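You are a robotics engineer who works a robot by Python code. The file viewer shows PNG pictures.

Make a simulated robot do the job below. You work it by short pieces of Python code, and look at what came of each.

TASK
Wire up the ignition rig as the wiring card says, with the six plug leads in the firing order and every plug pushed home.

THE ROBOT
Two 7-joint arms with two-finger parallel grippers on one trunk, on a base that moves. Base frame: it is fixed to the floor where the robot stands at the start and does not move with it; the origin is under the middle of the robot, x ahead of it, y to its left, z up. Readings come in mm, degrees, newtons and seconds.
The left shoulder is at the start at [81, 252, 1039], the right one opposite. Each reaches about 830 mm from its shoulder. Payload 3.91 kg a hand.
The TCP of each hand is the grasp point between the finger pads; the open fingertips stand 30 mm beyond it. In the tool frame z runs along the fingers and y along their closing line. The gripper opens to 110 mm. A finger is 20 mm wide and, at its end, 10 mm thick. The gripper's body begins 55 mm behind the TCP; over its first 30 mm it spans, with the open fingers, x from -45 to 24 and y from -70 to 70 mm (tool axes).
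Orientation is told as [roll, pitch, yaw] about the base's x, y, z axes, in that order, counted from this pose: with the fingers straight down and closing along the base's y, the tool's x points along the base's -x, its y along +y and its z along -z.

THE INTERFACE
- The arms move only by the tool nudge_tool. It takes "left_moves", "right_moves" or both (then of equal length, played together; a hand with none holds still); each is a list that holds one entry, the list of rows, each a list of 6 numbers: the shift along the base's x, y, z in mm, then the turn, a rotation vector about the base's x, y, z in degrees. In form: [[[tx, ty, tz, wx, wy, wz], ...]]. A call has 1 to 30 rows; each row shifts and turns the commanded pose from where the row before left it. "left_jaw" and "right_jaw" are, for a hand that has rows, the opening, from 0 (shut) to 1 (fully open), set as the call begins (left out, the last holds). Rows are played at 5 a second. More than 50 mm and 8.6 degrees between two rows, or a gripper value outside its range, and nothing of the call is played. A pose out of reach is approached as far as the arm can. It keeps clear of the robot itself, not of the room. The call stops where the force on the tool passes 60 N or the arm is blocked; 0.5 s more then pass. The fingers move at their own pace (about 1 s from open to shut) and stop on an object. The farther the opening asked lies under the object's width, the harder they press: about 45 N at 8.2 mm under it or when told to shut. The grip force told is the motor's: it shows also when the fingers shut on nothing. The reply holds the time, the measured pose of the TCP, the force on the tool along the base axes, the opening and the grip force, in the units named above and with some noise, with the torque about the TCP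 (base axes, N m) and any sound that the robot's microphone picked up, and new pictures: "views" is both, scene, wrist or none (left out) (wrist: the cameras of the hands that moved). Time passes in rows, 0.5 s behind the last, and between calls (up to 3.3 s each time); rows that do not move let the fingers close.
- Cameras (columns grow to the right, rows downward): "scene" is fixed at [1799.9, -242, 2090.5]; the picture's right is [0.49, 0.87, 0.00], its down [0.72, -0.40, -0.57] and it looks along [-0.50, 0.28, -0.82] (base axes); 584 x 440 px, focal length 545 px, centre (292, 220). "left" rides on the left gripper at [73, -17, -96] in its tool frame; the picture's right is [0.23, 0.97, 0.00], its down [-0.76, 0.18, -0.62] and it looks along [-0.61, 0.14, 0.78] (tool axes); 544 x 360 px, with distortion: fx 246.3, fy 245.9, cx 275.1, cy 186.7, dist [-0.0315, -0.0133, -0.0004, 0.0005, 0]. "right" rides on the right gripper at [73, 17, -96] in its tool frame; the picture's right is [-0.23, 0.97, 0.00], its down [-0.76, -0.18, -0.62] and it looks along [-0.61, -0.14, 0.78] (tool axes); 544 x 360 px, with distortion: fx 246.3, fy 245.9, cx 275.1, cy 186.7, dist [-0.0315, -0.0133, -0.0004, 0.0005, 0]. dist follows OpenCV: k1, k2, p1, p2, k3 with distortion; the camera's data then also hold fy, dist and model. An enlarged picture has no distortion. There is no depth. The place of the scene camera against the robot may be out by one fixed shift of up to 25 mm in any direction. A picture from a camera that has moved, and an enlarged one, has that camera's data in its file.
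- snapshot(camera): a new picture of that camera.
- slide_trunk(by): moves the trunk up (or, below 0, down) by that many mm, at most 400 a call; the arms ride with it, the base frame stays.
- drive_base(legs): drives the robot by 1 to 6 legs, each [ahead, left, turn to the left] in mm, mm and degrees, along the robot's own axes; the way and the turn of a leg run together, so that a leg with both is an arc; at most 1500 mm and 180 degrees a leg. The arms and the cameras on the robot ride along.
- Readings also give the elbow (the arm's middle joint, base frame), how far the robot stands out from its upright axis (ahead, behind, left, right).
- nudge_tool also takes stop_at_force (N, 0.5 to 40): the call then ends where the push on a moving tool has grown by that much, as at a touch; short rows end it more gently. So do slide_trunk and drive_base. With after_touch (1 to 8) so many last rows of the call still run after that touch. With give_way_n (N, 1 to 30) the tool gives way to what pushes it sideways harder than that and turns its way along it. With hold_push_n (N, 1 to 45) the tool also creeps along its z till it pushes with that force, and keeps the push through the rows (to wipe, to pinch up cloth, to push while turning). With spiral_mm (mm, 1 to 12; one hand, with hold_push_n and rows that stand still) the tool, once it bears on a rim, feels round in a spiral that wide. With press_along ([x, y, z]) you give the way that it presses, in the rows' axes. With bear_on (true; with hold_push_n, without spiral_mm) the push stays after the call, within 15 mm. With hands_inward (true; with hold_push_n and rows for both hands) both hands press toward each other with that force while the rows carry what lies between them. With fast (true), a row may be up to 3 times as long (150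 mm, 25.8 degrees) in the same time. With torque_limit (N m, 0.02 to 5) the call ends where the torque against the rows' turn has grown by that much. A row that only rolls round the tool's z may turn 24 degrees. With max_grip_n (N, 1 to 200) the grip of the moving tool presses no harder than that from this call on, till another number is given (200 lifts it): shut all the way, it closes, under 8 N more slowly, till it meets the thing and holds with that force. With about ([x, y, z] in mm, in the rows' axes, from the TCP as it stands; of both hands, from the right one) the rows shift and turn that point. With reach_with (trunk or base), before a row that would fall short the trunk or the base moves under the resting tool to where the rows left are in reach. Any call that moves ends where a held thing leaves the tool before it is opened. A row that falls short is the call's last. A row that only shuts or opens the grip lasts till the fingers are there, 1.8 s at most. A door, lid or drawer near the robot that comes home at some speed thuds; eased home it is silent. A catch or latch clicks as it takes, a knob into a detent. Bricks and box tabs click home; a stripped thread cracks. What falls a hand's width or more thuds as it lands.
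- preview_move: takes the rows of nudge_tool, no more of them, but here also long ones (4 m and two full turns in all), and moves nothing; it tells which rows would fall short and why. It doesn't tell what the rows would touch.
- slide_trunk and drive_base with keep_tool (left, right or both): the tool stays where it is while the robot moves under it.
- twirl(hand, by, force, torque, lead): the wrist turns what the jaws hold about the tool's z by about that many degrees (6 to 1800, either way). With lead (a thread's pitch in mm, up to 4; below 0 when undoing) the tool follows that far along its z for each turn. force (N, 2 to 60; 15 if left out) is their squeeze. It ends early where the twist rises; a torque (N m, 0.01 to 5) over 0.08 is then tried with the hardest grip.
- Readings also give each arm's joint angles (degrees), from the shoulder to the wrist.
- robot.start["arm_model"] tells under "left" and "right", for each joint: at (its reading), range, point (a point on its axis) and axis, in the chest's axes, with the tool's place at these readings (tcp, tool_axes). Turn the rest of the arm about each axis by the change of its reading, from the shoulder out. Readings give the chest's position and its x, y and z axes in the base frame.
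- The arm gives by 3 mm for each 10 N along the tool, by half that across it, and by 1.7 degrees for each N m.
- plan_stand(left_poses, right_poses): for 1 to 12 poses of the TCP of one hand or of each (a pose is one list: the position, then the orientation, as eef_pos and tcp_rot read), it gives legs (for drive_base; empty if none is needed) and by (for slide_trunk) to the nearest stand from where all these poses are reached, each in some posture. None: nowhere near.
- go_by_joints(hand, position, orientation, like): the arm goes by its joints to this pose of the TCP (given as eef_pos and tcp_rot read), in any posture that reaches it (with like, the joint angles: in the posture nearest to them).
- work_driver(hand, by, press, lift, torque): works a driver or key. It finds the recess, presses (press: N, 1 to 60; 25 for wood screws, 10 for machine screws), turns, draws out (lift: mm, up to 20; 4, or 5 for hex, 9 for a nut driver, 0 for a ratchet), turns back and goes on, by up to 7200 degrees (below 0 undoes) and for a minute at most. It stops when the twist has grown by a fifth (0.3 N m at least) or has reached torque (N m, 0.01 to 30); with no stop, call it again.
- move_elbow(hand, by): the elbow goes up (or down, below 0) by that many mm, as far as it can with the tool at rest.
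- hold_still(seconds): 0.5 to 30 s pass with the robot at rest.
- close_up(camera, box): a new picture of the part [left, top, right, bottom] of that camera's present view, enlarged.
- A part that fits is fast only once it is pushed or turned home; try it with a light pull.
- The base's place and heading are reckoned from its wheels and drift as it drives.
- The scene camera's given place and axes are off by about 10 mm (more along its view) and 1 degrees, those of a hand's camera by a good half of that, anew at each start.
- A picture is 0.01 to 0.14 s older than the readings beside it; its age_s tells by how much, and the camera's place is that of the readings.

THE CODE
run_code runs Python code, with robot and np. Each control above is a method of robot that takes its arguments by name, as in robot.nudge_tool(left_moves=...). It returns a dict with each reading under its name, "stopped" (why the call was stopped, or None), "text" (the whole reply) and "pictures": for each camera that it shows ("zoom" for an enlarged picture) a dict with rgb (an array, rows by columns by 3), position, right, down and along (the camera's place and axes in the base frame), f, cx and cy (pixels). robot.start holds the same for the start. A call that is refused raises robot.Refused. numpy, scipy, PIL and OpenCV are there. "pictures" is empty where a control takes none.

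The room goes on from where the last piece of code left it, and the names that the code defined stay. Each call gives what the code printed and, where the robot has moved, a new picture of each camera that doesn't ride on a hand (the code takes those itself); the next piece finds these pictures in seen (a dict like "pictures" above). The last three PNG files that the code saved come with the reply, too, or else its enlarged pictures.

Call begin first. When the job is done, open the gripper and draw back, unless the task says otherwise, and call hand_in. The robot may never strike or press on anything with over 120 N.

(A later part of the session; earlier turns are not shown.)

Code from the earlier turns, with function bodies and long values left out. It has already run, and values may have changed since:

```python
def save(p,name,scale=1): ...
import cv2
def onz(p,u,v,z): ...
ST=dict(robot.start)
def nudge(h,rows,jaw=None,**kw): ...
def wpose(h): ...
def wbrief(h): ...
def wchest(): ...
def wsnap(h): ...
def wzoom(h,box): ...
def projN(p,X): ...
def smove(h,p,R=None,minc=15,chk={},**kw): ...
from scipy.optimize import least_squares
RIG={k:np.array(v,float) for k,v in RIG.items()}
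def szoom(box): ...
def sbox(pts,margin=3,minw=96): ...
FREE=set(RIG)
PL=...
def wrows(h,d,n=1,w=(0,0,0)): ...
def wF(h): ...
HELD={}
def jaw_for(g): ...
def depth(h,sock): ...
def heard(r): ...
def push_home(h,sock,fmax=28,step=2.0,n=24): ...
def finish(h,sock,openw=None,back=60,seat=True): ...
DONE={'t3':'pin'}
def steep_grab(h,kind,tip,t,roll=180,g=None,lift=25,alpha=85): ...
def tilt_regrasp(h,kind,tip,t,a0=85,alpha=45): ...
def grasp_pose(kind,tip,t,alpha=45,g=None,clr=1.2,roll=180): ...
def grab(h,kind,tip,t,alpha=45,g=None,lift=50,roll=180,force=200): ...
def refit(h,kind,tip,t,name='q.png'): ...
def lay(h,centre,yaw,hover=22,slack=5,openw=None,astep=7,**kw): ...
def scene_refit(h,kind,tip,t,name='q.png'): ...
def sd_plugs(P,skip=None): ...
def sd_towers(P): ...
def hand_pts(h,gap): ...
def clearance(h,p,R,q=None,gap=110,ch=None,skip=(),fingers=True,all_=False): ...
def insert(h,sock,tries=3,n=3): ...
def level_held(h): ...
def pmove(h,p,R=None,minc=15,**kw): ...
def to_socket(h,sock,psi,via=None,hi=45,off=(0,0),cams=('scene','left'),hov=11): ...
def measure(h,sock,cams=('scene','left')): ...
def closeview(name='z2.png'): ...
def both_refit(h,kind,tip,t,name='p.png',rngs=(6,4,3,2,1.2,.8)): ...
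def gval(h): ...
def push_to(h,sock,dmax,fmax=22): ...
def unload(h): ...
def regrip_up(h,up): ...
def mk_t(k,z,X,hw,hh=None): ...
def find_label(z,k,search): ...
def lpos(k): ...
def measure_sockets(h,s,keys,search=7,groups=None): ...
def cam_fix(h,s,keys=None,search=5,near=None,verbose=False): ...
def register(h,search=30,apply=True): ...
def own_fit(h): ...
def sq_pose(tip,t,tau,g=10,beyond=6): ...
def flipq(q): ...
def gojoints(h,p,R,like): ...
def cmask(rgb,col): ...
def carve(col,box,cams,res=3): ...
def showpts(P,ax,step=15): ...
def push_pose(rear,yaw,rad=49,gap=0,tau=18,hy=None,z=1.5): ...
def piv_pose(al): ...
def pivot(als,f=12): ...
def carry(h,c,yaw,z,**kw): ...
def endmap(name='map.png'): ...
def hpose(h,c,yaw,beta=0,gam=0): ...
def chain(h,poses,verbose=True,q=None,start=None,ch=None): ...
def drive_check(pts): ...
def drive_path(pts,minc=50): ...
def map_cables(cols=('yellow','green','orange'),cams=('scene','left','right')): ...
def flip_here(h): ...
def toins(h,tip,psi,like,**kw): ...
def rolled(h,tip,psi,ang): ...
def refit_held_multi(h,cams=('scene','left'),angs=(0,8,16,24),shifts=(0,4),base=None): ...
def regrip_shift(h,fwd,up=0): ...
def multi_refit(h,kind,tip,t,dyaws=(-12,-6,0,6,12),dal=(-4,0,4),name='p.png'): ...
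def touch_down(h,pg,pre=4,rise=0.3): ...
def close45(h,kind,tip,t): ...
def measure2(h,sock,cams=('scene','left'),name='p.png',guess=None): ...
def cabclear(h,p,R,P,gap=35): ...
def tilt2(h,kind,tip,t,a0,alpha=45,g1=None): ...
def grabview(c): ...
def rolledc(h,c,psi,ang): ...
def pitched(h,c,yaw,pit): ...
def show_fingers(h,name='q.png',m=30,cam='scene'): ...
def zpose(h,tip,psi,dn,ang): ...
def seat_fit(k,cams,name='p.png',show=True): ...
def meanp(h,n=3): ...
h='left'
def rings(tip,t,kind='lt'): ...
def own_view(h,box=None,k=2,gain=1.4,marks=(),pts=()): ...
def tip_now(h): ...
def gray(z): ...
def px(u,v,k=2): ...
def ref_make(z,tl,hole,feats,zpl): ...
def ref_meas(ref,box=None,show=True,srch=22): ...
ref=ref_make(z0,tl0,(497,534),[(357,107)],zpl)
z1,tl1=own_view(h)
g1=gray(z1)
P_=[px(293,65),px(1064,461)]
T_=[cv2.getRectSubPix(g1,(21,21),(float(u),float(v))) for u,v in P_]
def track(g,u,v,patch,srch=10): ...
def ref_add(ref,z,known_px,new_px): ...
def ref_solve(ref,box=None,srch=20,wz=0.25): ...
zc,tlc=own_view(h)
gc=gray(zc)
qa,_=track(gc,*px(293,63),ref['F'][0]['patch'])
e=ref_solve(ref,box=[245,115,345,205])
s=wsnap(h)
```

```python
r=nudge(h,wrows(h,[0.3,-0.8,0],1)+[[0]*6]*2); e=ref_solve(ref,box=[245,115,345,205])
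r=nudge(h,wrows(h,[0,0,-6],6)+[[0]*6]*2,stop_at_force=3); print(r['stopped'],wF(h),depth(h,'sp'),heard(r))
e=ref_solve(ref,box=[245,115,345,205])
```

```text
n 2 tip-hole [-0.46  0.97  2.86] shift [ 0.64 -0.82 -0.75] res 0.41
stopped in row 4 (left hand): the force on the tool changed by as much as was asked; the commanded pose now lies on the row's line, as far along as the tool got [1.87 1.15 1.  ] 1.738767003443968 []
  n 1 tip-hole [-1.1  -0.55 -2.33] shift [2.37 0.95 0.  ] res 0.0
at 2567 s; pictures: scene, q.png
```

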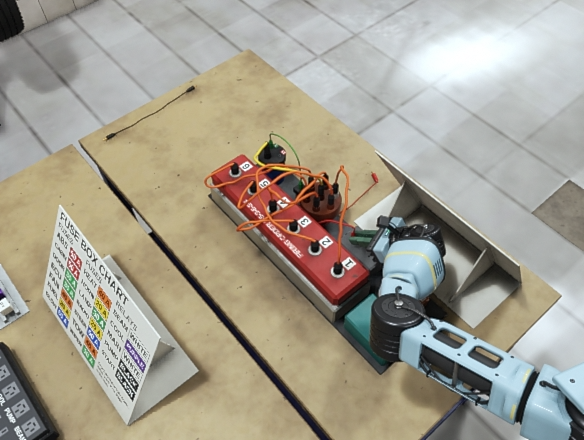

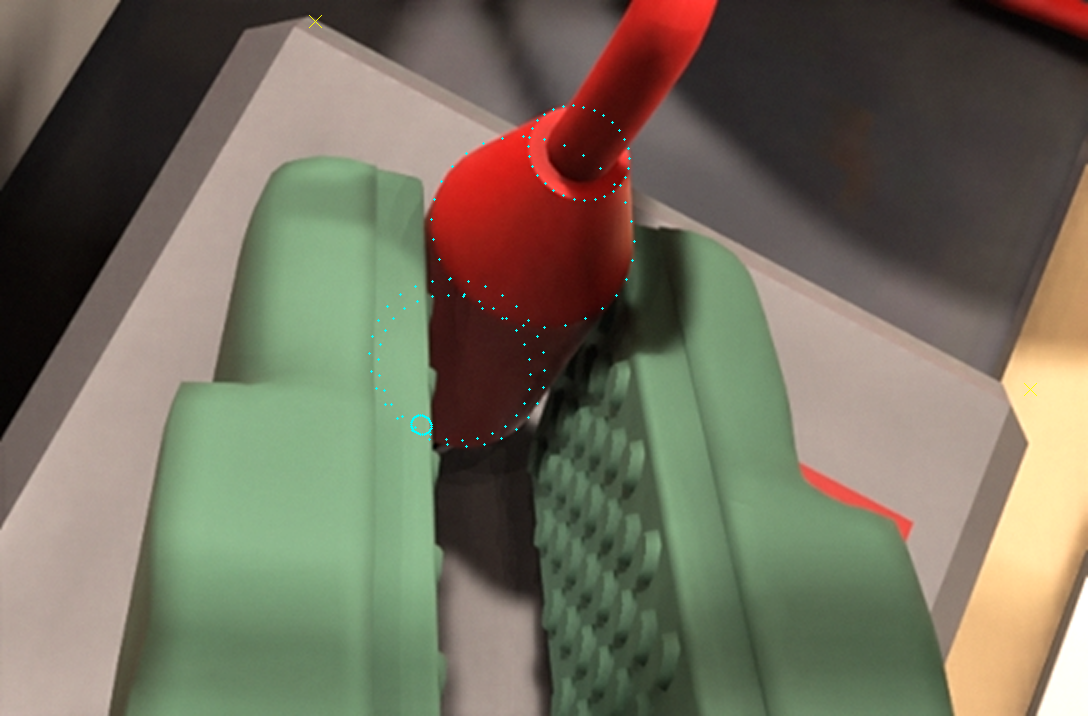

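```python
for i in range(6):
    F=wF(h); lat=np.clip(F[:2]*0.2,-0.6,0.6)*(np.abs(F[:2])>1.2)
    r=nudge(h,wrows(h,[lat[0],lat[1],-1.0],1)+[[0]*6]*2); F=wF(h); print(round(depth(h,'sp'),1),F,heard(r))
    if F[2]>5: break
e=ref_solve(ref,box=[245,105,345,205])
```

```text
1.7 [1.95 1.86 1.5 ] []
2.9 [ 1.09 -0.19  2.8 ] []
3.2 [0.32 0.02 2.8 ] []
4.2 [-0.25 -2.83  3.6 ] []
4.8 [ 0.09 -0.44  1.8 ] []
5.5 [-0.79  0.52  4.9 ] []
  n 2 tip-hole [-0.15  2.06 -2.23] shift [ 2.21 -3.18 -2.42] res 1.69
at 2571 s; pictures: scene, q.png
```

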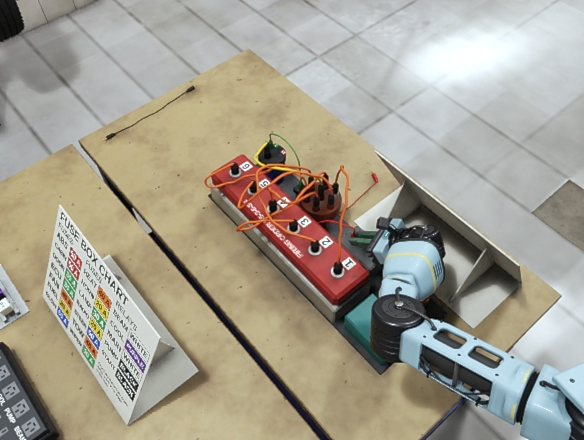

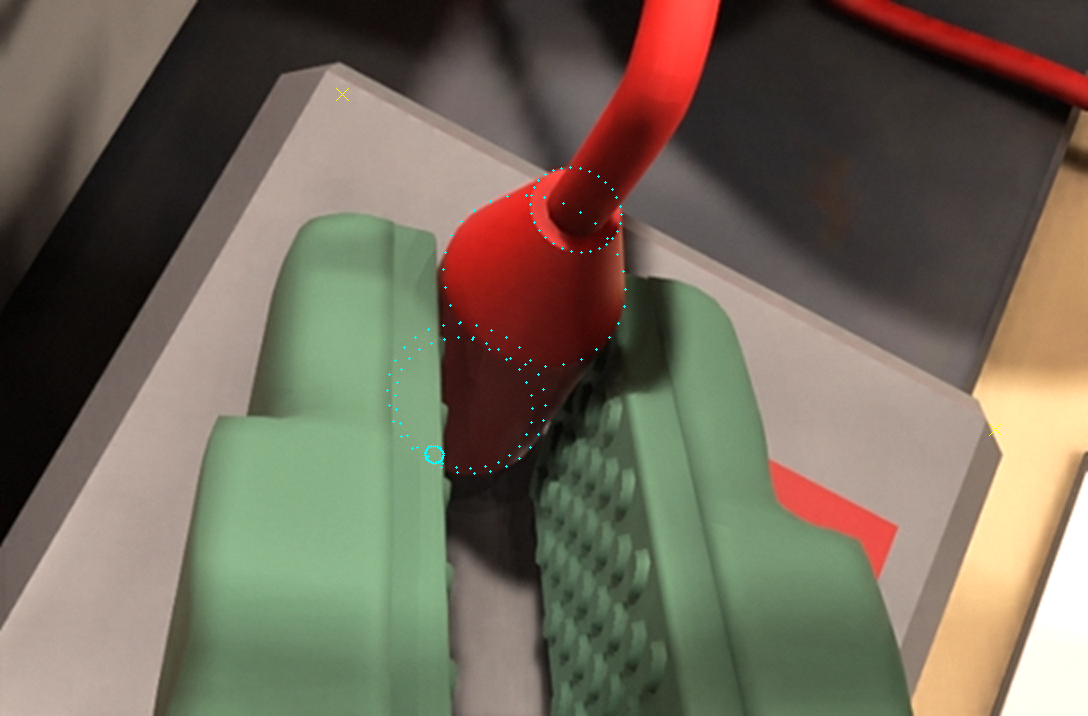

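```python
for i in range(4):
    F=wF(h); lat=np.clip(F[:2]*0.15,-0.6,0.6)*(np.abs(F[:2])>1.2)
    r=nudge(h,wrows(h,[lat[0],lat[1],-1.0],1)+[[0]*6]*2); F=wF(h); print(round(depth(h,'sp'),1),F,heard(r))
    if F[2]>9 or depth(h,'sp')>8: break
e=ref_solve(ref,box=[245,105,345,205])
```

```text
5.9 [1.42 2.21 4.5 ] []
7.0 [0.88 1.73 5.9 ] []
7.5 [0.45 2.05 7.8 ] []
8.0 [1.2  0.61 8.2 ] []
  n 2 tip-hole [-0.25  1.92 -3.68] shift [ 0.87 -1.98 -2.79] res 1.31
at 2574 s; pictures: scene, q.png
```

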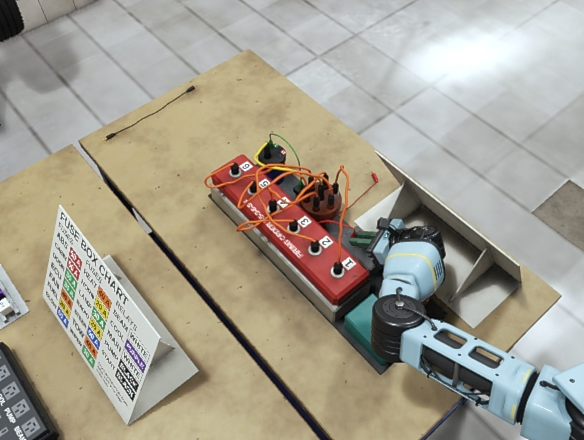

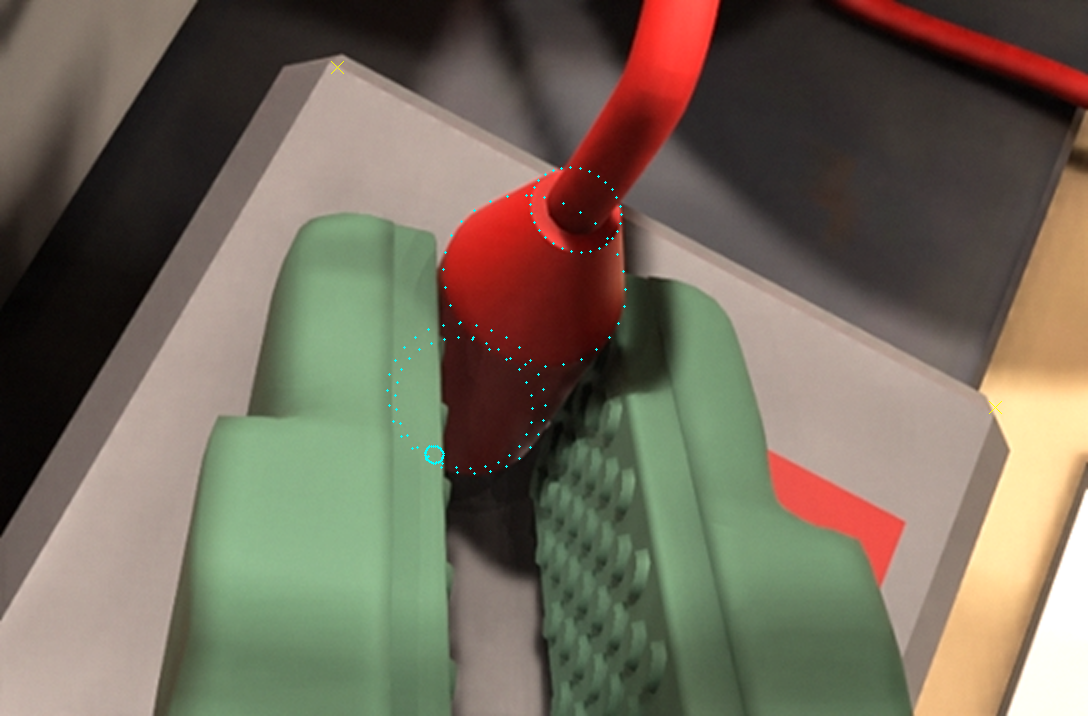

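```python
z=szoom(sbox([RIG['sp']+[0,0,15]],minw=60)); save(z,'a.png',1.5)
z2=wzoom(h,[250,130,330,200]); im=np.clip(np.array(z2['rgb']).astype(float)*2.6,0,255); save(im,'b.png',2)
print(projN(z,np.array([RIG['sp'],RIG['sm']]))*1.5)
```

```text
[[430.09 375.79]
 [666.69 592.66]]
at 2574 s; pictures: a.png, b.png
```

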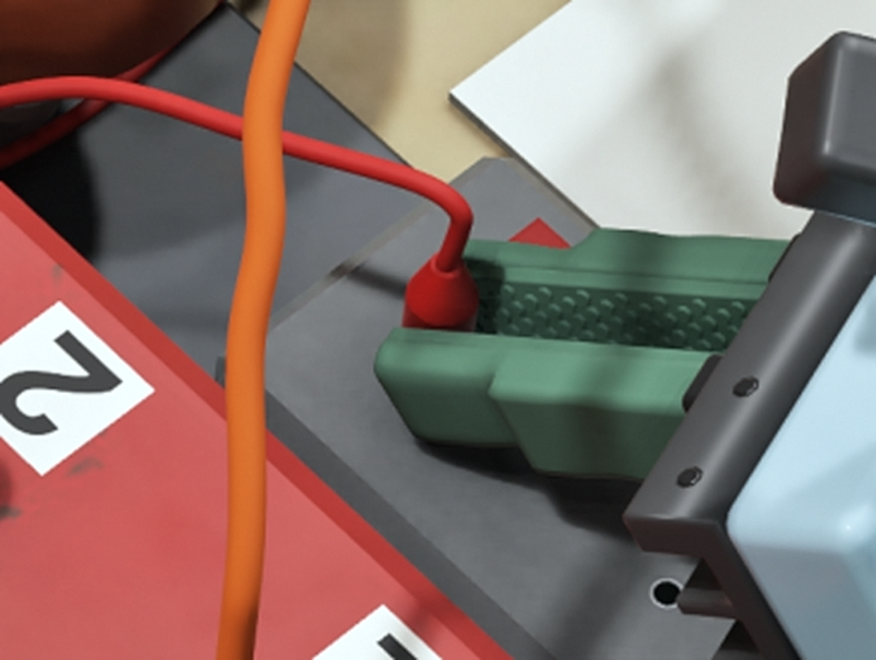

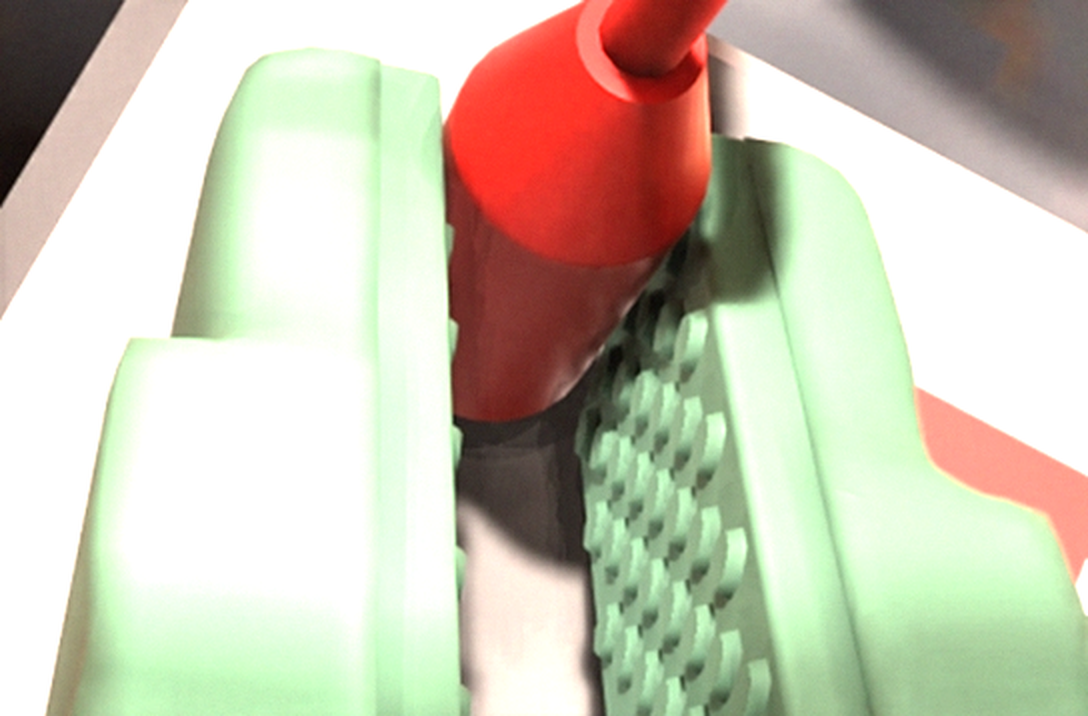

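```python
for i in range(3):
    F=wF(h); lat=np.clip(F[:2]*0.15,-0.6,0.6)*(np.abs(F[:2])>1.2)
    r=nudge(h,wrows(h,[lat[0],lat[1],-1.0],1)+[[0]*6]*2); F=wF(h); print(round(depth(h,'sp'),1),F,heard(r), ST['left_tcp_torque'] if 'left_tcp_torque' in ST else '')
    if F[2]>11 or heard(r): break
e=ref_solve(ref,box=[245,105,345,205])
```

```text
8.3 [ 1.18 -0.22  8.6 ] [] 
8.0 [-0.91  0.87 10.  ] [] 
8.1 [ 0.62  0.76 10.6 ] [] 
  n 2 tip-hole [-0.26  2.2  -4.09] shift [ 0.83 -1.36 -3.43] res 0.85
at 2576 s; pictures: scene, q.png
```

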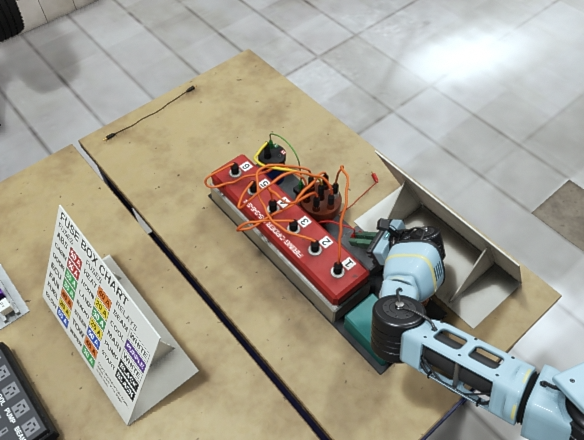

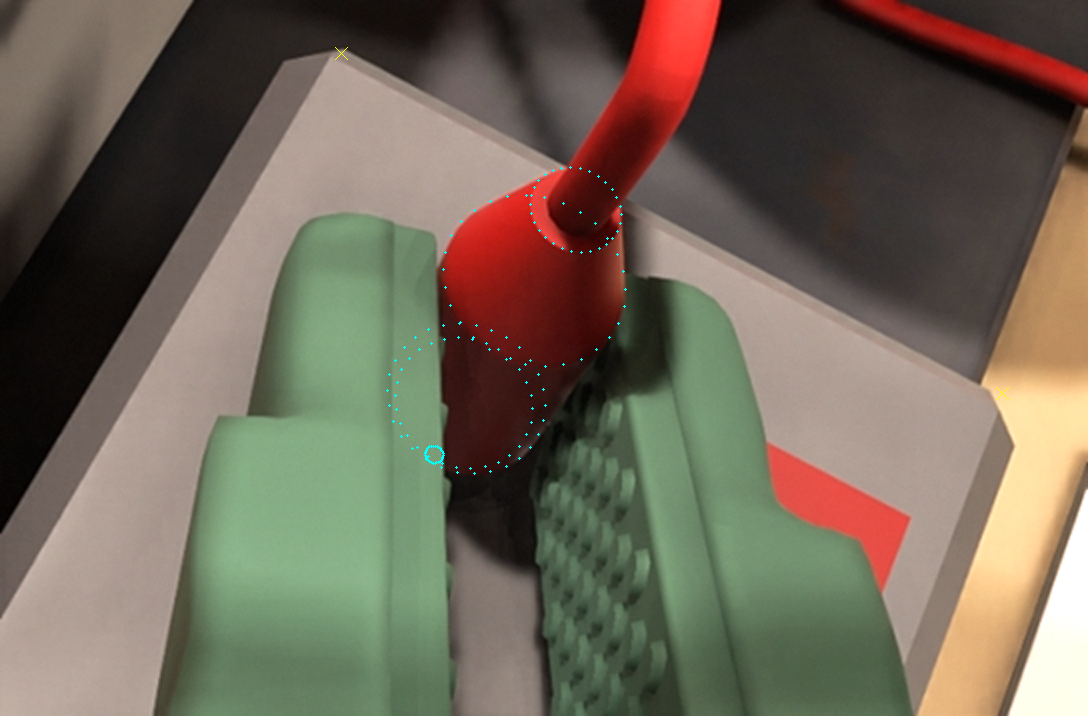

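```python
regrip_up(h,4.5); print(depth(h,'sp'))
e=ref_solve(ref,box=[245,105,345,205])
```

```text
regrip gap 11.3 F [ 0.61 -0.06  0.8 ]
8.339759953792395
  n 2 tip-hole [ 0.47  1.34 -5.08] shift [ 1.75 -2.03 -3.58] res 2.27
at 2583 s; pictures: scene, q.png
```

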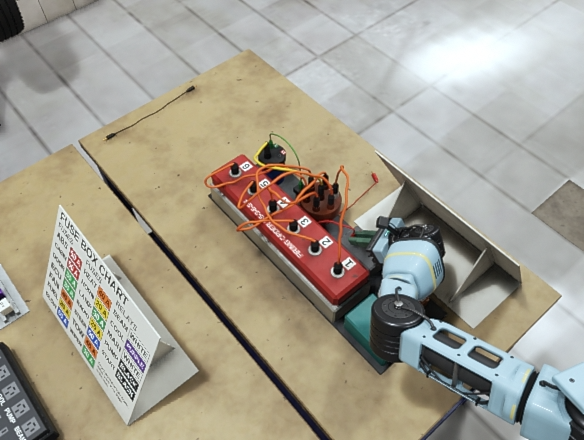

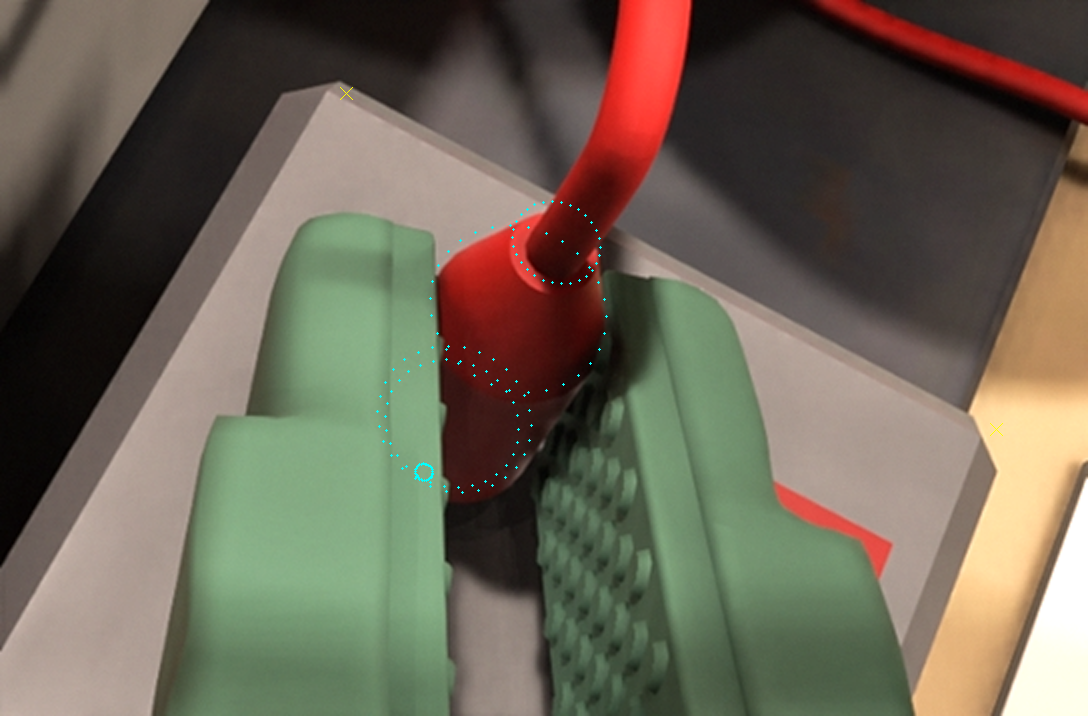

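```python
sn=push_home(h,'sp',fmax=20,step=1.2,n=14); print(sn)
e=ref_solve(ref,box=[245,105,345,205])
```

```text
d 8.3 F [-0.89  0.14  3.5 ] []
  d 8.3 F [ 0.46 -0.23  4.3 ] []
  d 8.4 F [0.61 0.35 6.3 ] []
  d 8.4 F [0.95 0.47 8.6 ] []
  d 8.8 F [ 1.76 -0.37  7.5 ] []
  d 9.3 F [1.1  0.22 7.3 ] ['heard: snap']
  d 11.1 F [2.23 0.95 8.  ] []
  d 12.2 F [ 1.   1.8 10.5] []
  d 12.3 F [ 1.12  1.46 10.1 ] []
  d 12.2 F [ 1.3   2.13 14.7 ] []
True
  n 2 tip-hole [ 0.27  1.   -9.02] shift [ 0.73 -1.48 -4.04] res 1.31
at 2592 s; pictures: scene, q.png
```

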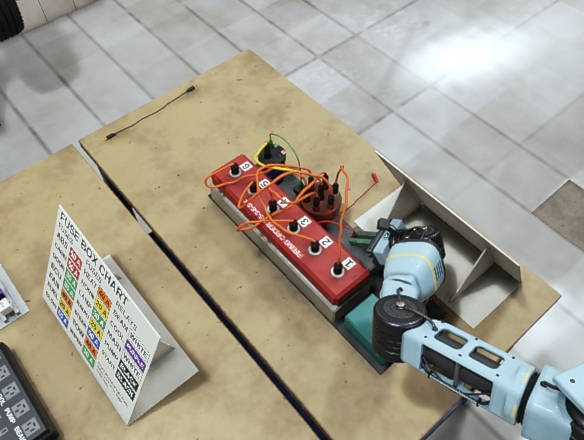

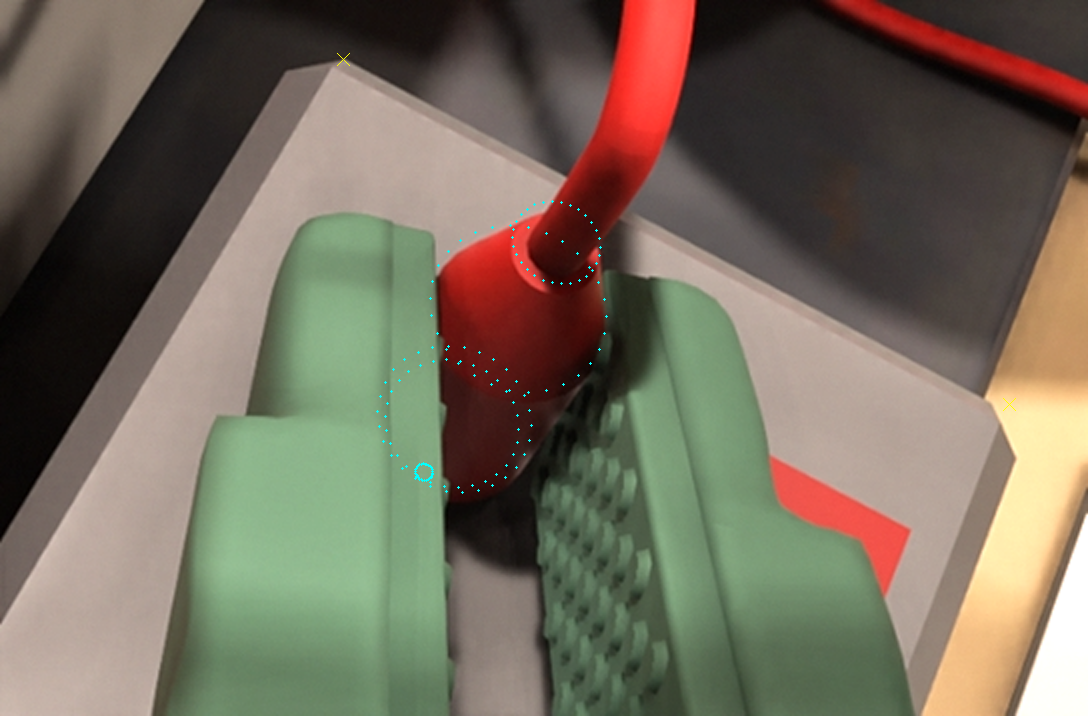

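```python
r=nudge(h,wrows(h,[0,0,-1.2],1)+[[0]*6]*2); print(depth(h,'sp'),wF(h),heard(r))
ok=finish(h,'sp',seat=False,openw=19,back=40); print(ok)
z,tl=None,None
z=wzoom(h,[235,95,345,205]); save(np.clip(np.array(z['rgb']).astype(float)*1.5,0,255),'a.png',1.5)
z=szoom(sbox([RIG['sp']+[0,0,15]],minw=60)); save(z,'b.png',1.5)
```

```text
12.241446702101598 [ 2.56  1.8  16.3 ] []
pull: depth 10.6 F [-0.58  2.85 -2.2 ]
left W [284.02 915.99 934.  ] z [0.26, -0.79, -0.56] x [0.17, -0.53, 0.83] F [0.76 0.52 0.3 ] gap 19.5 g 0.0 q [82, 34, -99, 90, 18, -84, -71] elb [ 511. 1154. 1148.] stop None
[]
False
at 2603 s; pictures: scene, a.png, b.png
```

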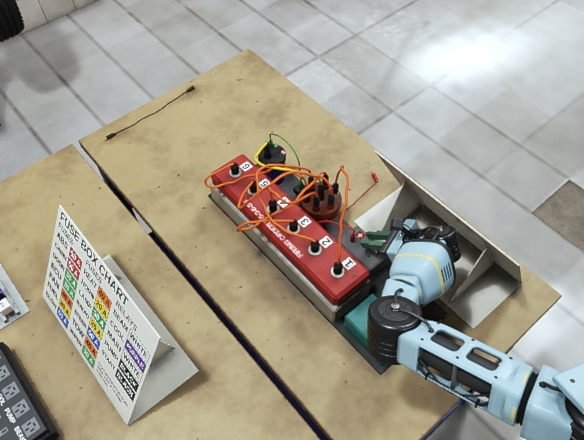

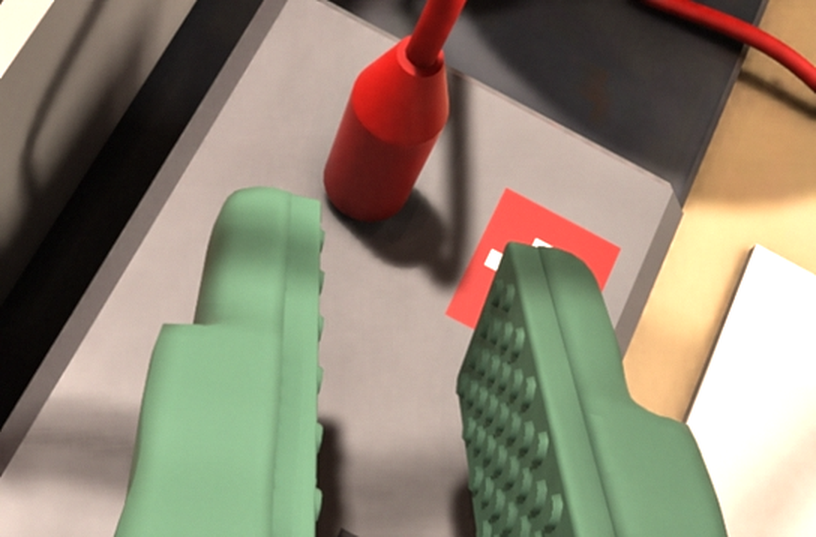

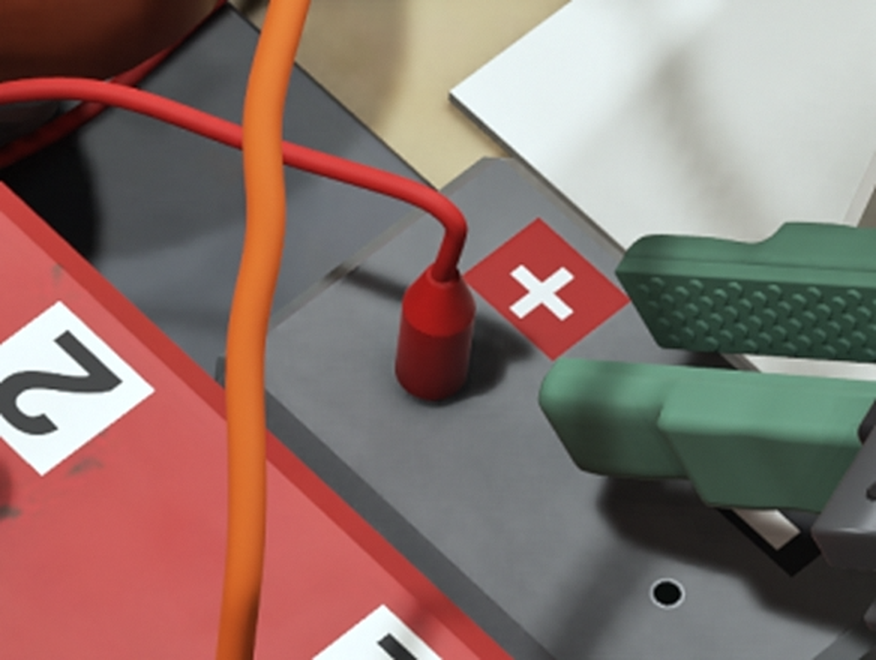

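```python
im=seat_fit('sp',['scene','left']); save(im,'p.png',2)
print(PL)
```

```text
fix left ['n1'] [-0.05  1.24 -0.41  0.01  0.    0.01] res [0.]
{'pin': {'parts': [[(0, 2.8), (1.3, 4), (16, 4)], [(16, 7.7), (17, 8.5), (44, 8.5), (54, 4)]], 'r': 8.5, 'L': 54, 'front': 16, 'bl': 28}, 'boot': {'parts': [[(0, 5.5), (2, 7), (36, 7)], [(36, 10.2), (37, 11), (66, 11), (76, 4)]], 'r': 11, 'L': 76, 'front': 36, 'bl': 30}, 'lt': {'parts': [[(0, 0.8), (1.6, 2), (12, 2)], [(12, 5.7), (13, 6.5), (34.3, 6.5), (44.3, 3)]], 'r': 6.5, 'L': 44.3, 'front': 12, 'bl': 22}}
at 2603 s; pictures: p.png
```

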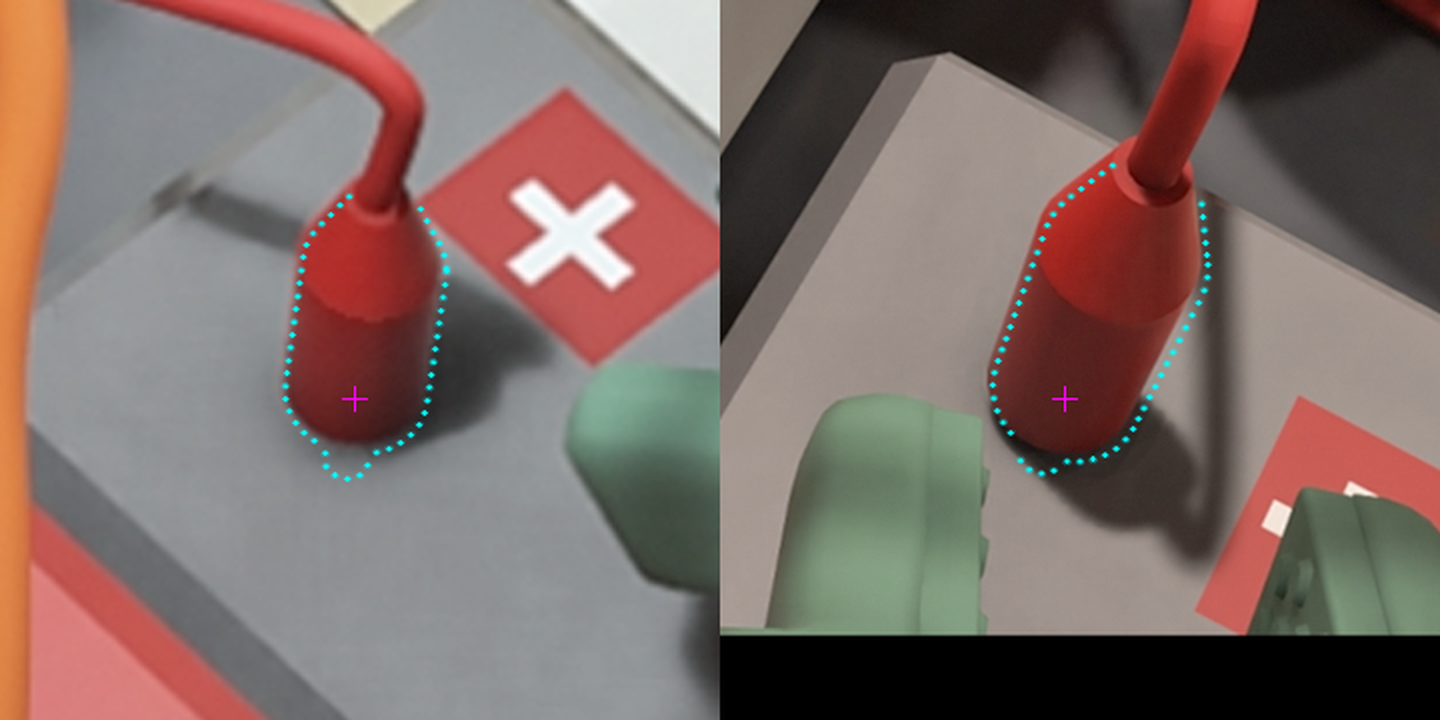

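```python
ims=[seat_fit(k,['scene']) for k in ('sp','c1','dist')]; save(np.hstack(ims),'p.png',1.7)
z=szoom(sbox([RIG['sp']+[0,0,15]],minw=40)); print(z['rgb'].shape)
for k in ('sp','sm'): print(k,RIG[k])
```

```text
(440, 584, 3)
sp [303.  866.  883.5]
sm [303.  926.  883.5]
at 2603 s; pictures: p.png
```

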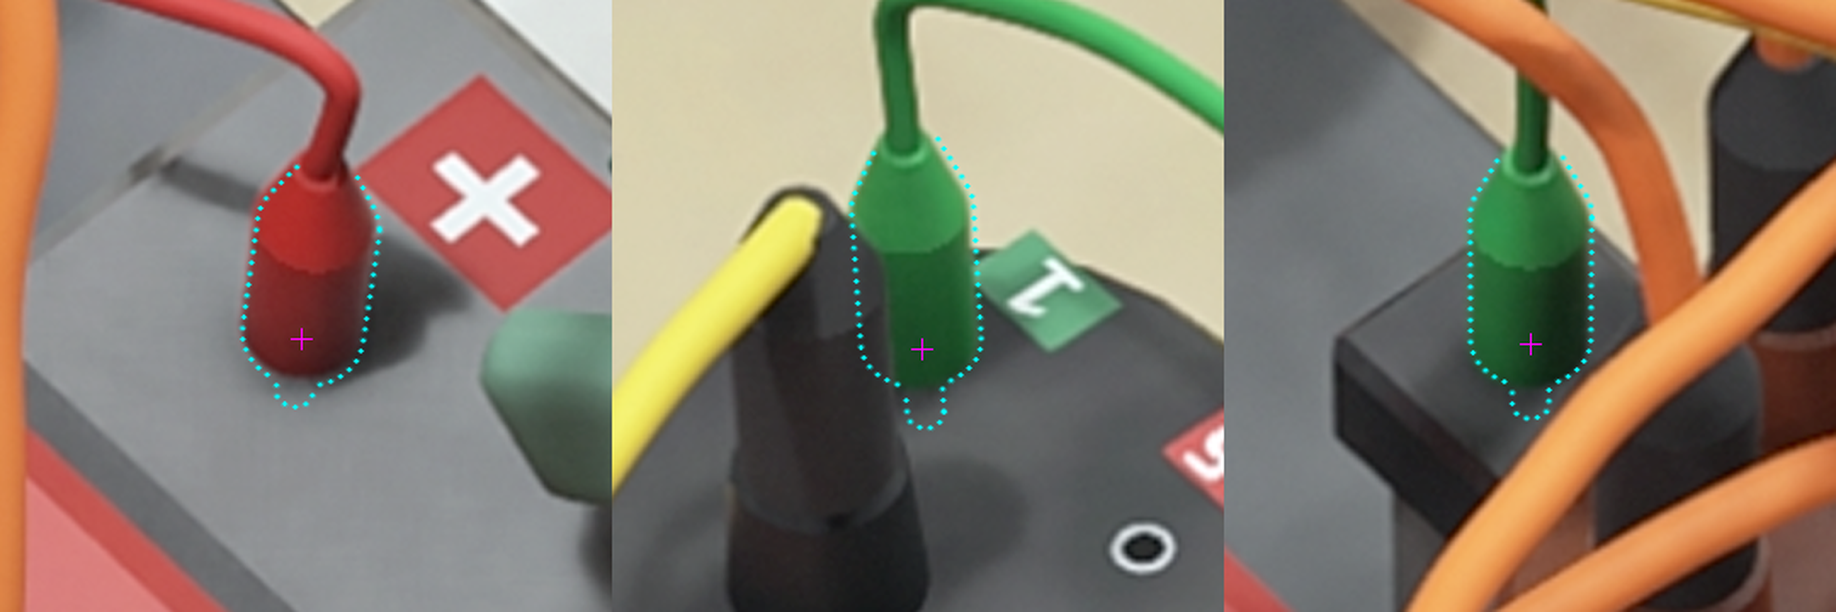

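```python
p,R=wpose(h); r=nudge(h,wrows(h,40*R[:,2],5)+[[0]*6]*2,stop_at_force=3); print(r['stopped'],wF(h))
HELD[h]={'kind':'lt','tip':np.array([-16.2,-0.1,38.0])+5.3*np.array([-.83,0,.558]),'t':np.array([-.83,0,.558])}
print(depth(h,'sp'))
z,tl=own_view(h,box=[245,105,345,205])
```

```text
None [ 0.74  0.42 -0.5 ]
10.919194794999044
at 2606 s; pictures: scene, q.png
```

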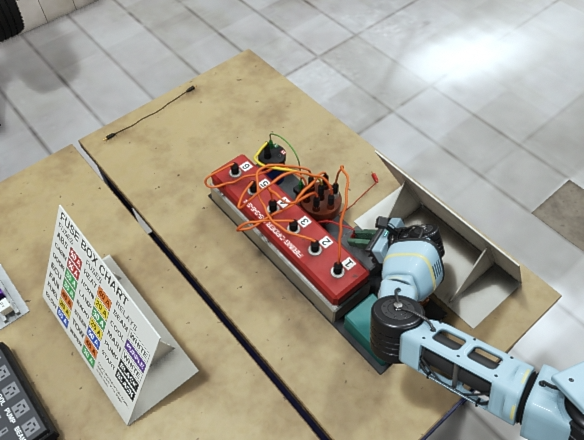

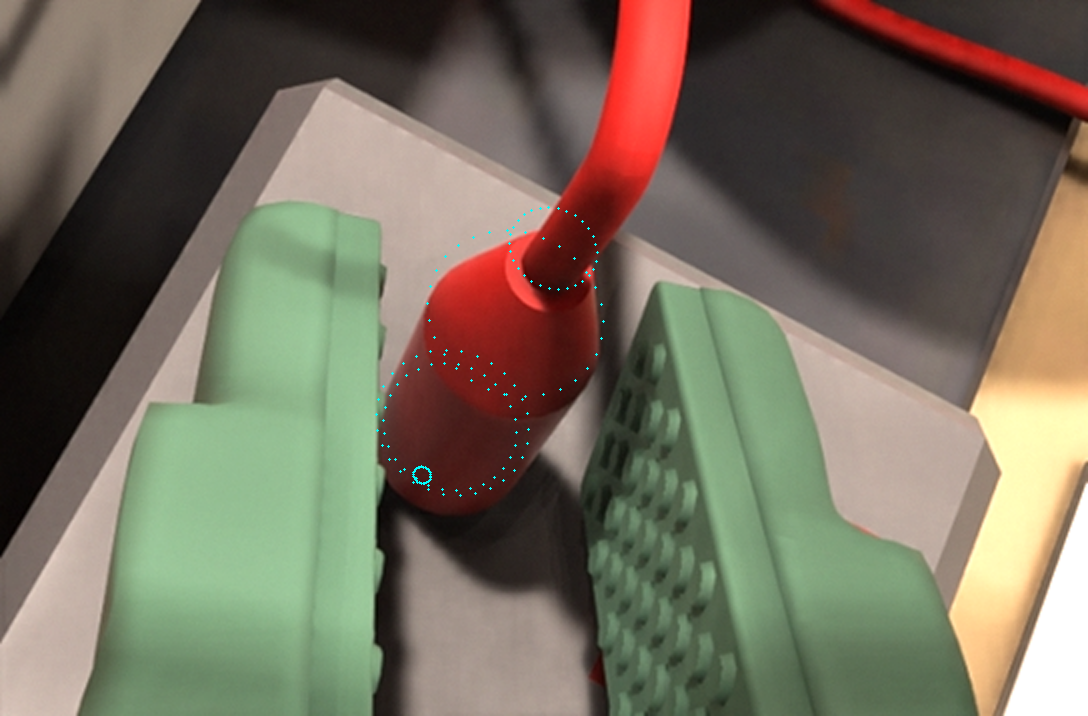

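```python
nudge(h,[[0]*6]*2,jaw=0.0); print(ST['left_finger_gap'],wF(h),depth(h,'sp'))
for i in range(12):
    F=wF(h); lat=np.clip(F[:2]*0.08,-0.5,0.5)*(np.abs(F[:2])>1.5)
    r=nudge(h,wrows(h,[lat[0],lat[1],-1.2],1)+[[0]*6]*2); F=wF(h); print(round(depth(h,'sp'),1),F,heard(r))
    if F[2]>16: break
z,tl=own_view(h,box=[245,105,345,205]); z=szoom(sbox([RIG['sp']+[0,0,15]],minw=60)); save(z,'b.png',1.5)
```

```text
11.5 [ 0.46 -0.23  0.5 ] 10.919194794999044
11.0 [-0.38  0.52  4.1 ] []
11.0 [0.94 0.78 7.5 ] []
11.0 [0.31 1.16 7.9 ] []
12.3 [0.64 1.59 7.  ] []
12.6 [1.43 1.07 8.4 ] []
12.7 [ 1.49  1.67 11.2 ] []
12.7 [ 1.29  2.86 14.9 ] []
13.1 [ 1.64  2.25 15.7 ] []
13.1 [ 2.27 -0.41 18.  ] []
at 2613 s; pictures: scene, q.png, b.png
```

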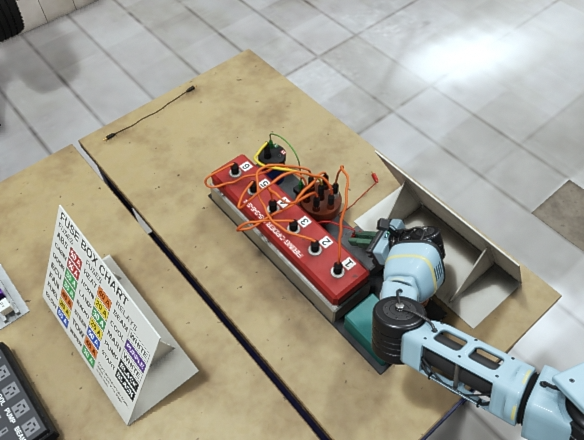

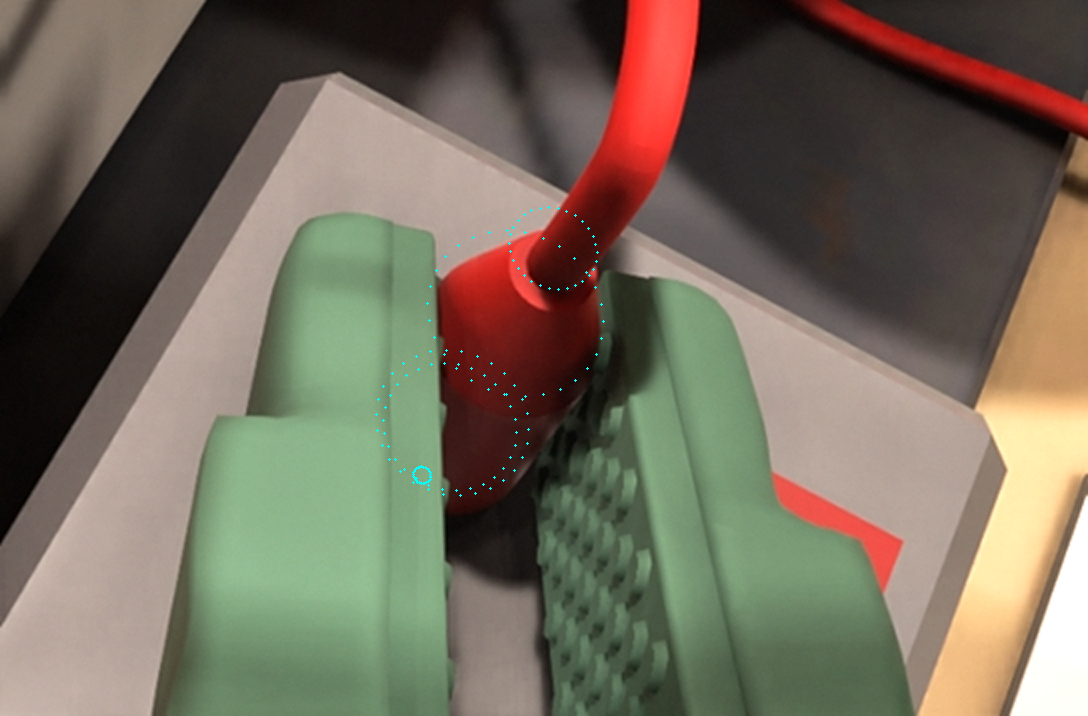

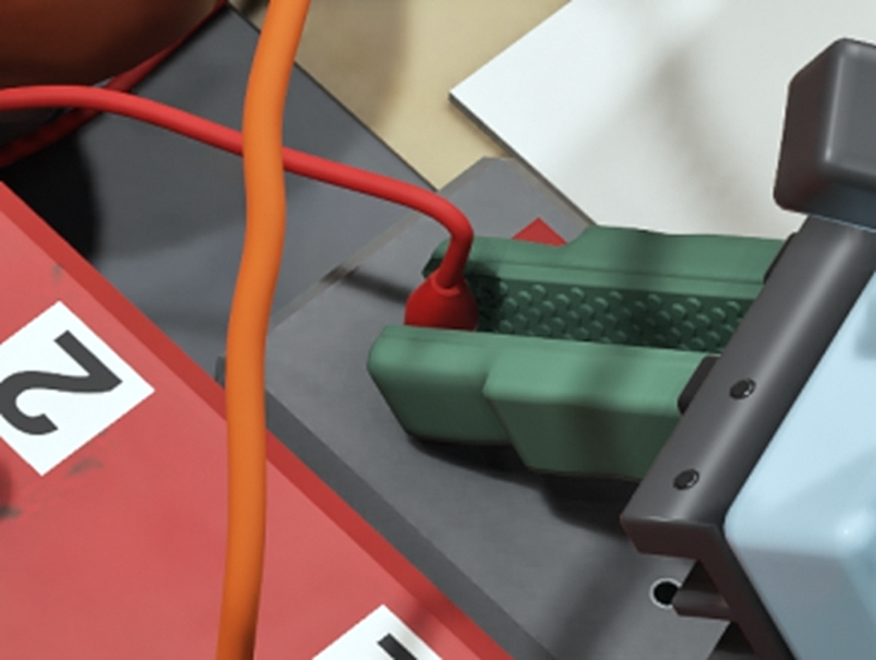

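```python
def release(h,sock,openw=19,back=40,keep=4.0):
    for i in range(10):
        F=wF(h)
        if F[2]<keep and np.linalg.norm(F[:2])<3: break
        nudge(h,wrows(h,np.r_[np.clip(F[:2]*0.12,-.5,.5),np.clip((F[2]-keep+1)*0.3,0,2.5)],2)+[[0]*6]*2)
    print('ease',round(depth(h,sock),1),wF(h)); k=HELD[h]['kind']
    nudge(h,[[0]*6]*2,jaw=jaw_for(openw)); FREE.discard(sock); DONE[sock]=k; del HELD[h]
    p,R=wpose(h); r=nudge(h,wrows(h,-back*R[:,2],int(back/10)),stop_at_force=4); wbrief(h); print(heard(r))
release(h,'sp')
im=seat_fit('sp',['scene','left']); save(im,'p.png',2)
```

```text
ease 13.1 [ 0.83 -2.3   3.1 ]
left W [283.93 916.43 931.9 ] z [0.26, -0.79, -0.55] x [0.17, -0.52, 0.83] F [-0.23 -0.46 -0.5 ] gap 19.2 g 0.0 q [83, 34, -100, 90, 18, -84, -70] elb [ 511. 1155. 1146.] stop None
[]
fix left ['n1'] [ 0.61  2.24 -0.04  0.01 -0.    0.01] res [0.]
at 2621 s; pictures: scene, p.png
```

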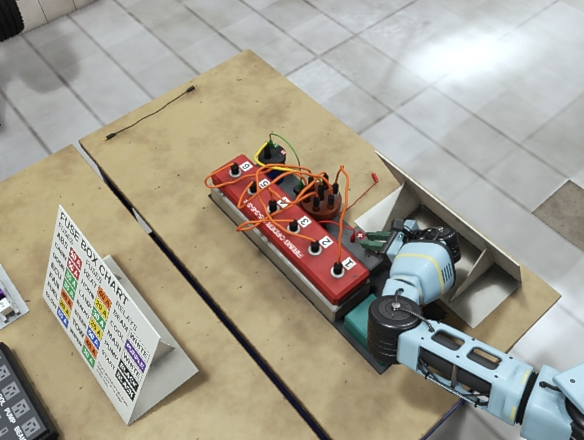

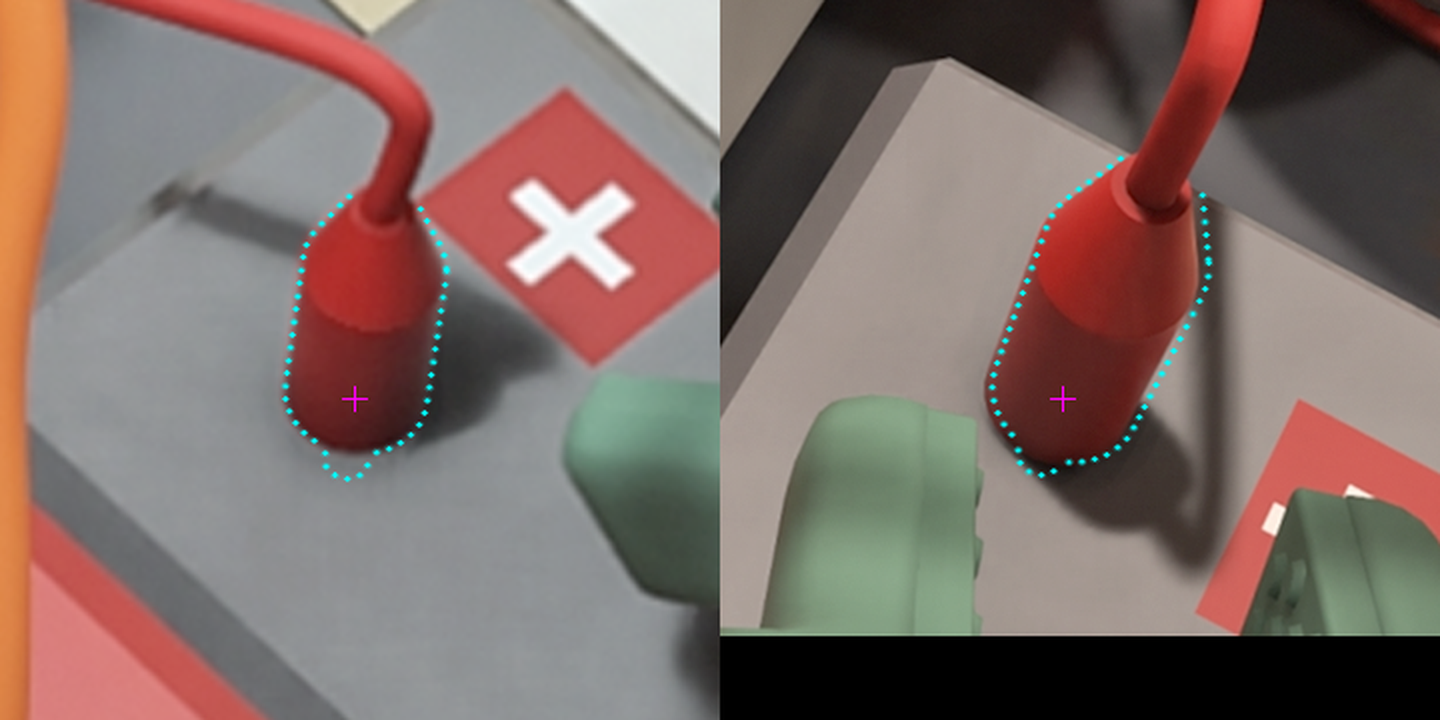

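```python
p,R=wpose(h)
print(chain(h,[(p+[0,10,60],R),(p+[10,60,200],R),(p+[10,120,310],R)]))
```

```text
[284. 926. 992.] {'ok': np.True_, 'clear': (32.5, 'card', [0.0, 0.0, -190.0]), 'margin': 25.3, 'jump': 3, 'q': [89.0, 37.0, -99.0, 98.0, 22.0, -90.0, -73.0]}
[ 294.  976. 1132.] {'ok': np.True_, 'clear': (33.4, 'card', [-24.0, 70.0, -115.0]), 'margin': 12.1, 'jump': 3, 'q': [105.0, 42.0, -97.0, 115.0, 37.0, -103.0, -75.0]}
[ 294. 1036. 1242.] {'ok': np.True_, 'clear': (73.8, 'card', [-24.0, 70.0, -55.0]), 'margin': 2.6, 'jump': 8, 'q': [125.0, 41.0, -97.0, 123.0, 57.0, -110.0, -73.0]}
True
at 2621 s; pictures: none, as the robot has not moved
```

```python
p,R=wpose(h)
smove(h,p+[0,10,60],R,step=15,stop_at_force=4)
smove(h,p+[10,60,200],R,step=20,stop_at_force=4); wbrief(h); print(wchest() if callable(wchest) else wchest); wbrief('right')
s=wsnap(h); save(s,'a.png',2)
```

```text
left W [283.89 925.86 990.4 ] z [0.26, -0.79, -0.55] x [0.17, -0.53, 0.83] F [-0.66 -0.13  0.1 ] gap 19.2 g 0.0 q [87, 37, -97, 98, 21, -90, -74] elb [ 523. 1152. 1174.] stop None
left W [ 295.75  975.59 1133.  ] z [0.26, -0.79, -0.55] x [0.17, -0.53, 0.83] F [ 0.76 -0.62  0.1 ] gap 19.2 g 0.0 q [100, 43, -89, 115, 34, -106, -80] elb [ 553. 1154. 1239.] stop None
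left W [ 295.75  975.59 1133.  ] z [0.26, -0.79, -0.55] x [0.17, -0.53, 0.83] F [ 0.76 -0.62  0.1 ] gap 19.2 g 0.0 q [100, 43, -89, 115, 34, -106, -80] elb [ 553. 1154. 1239.] stop None
(array([ 209.  , 1565.26, 1248.9 ]), array([[-0.31,  0.95, -0.06],
       [-0.93, -0.31, -0.18],
       [-0.19,  0.  ,  0.98]]))
right W [-154.16 1213.64 1271.7 ] z [-0.12, -0.73, -0.67] x [-0.1, -0.66, 0.74] F [ 0.99 -0.16  0.4 ] gap 59.8 g 0.0 q [126, 62, -86, 130, 74, -78, -118] elb [-352. 1554. 1324.] stop None
at 2630 s; pictures: scene, a.png
```

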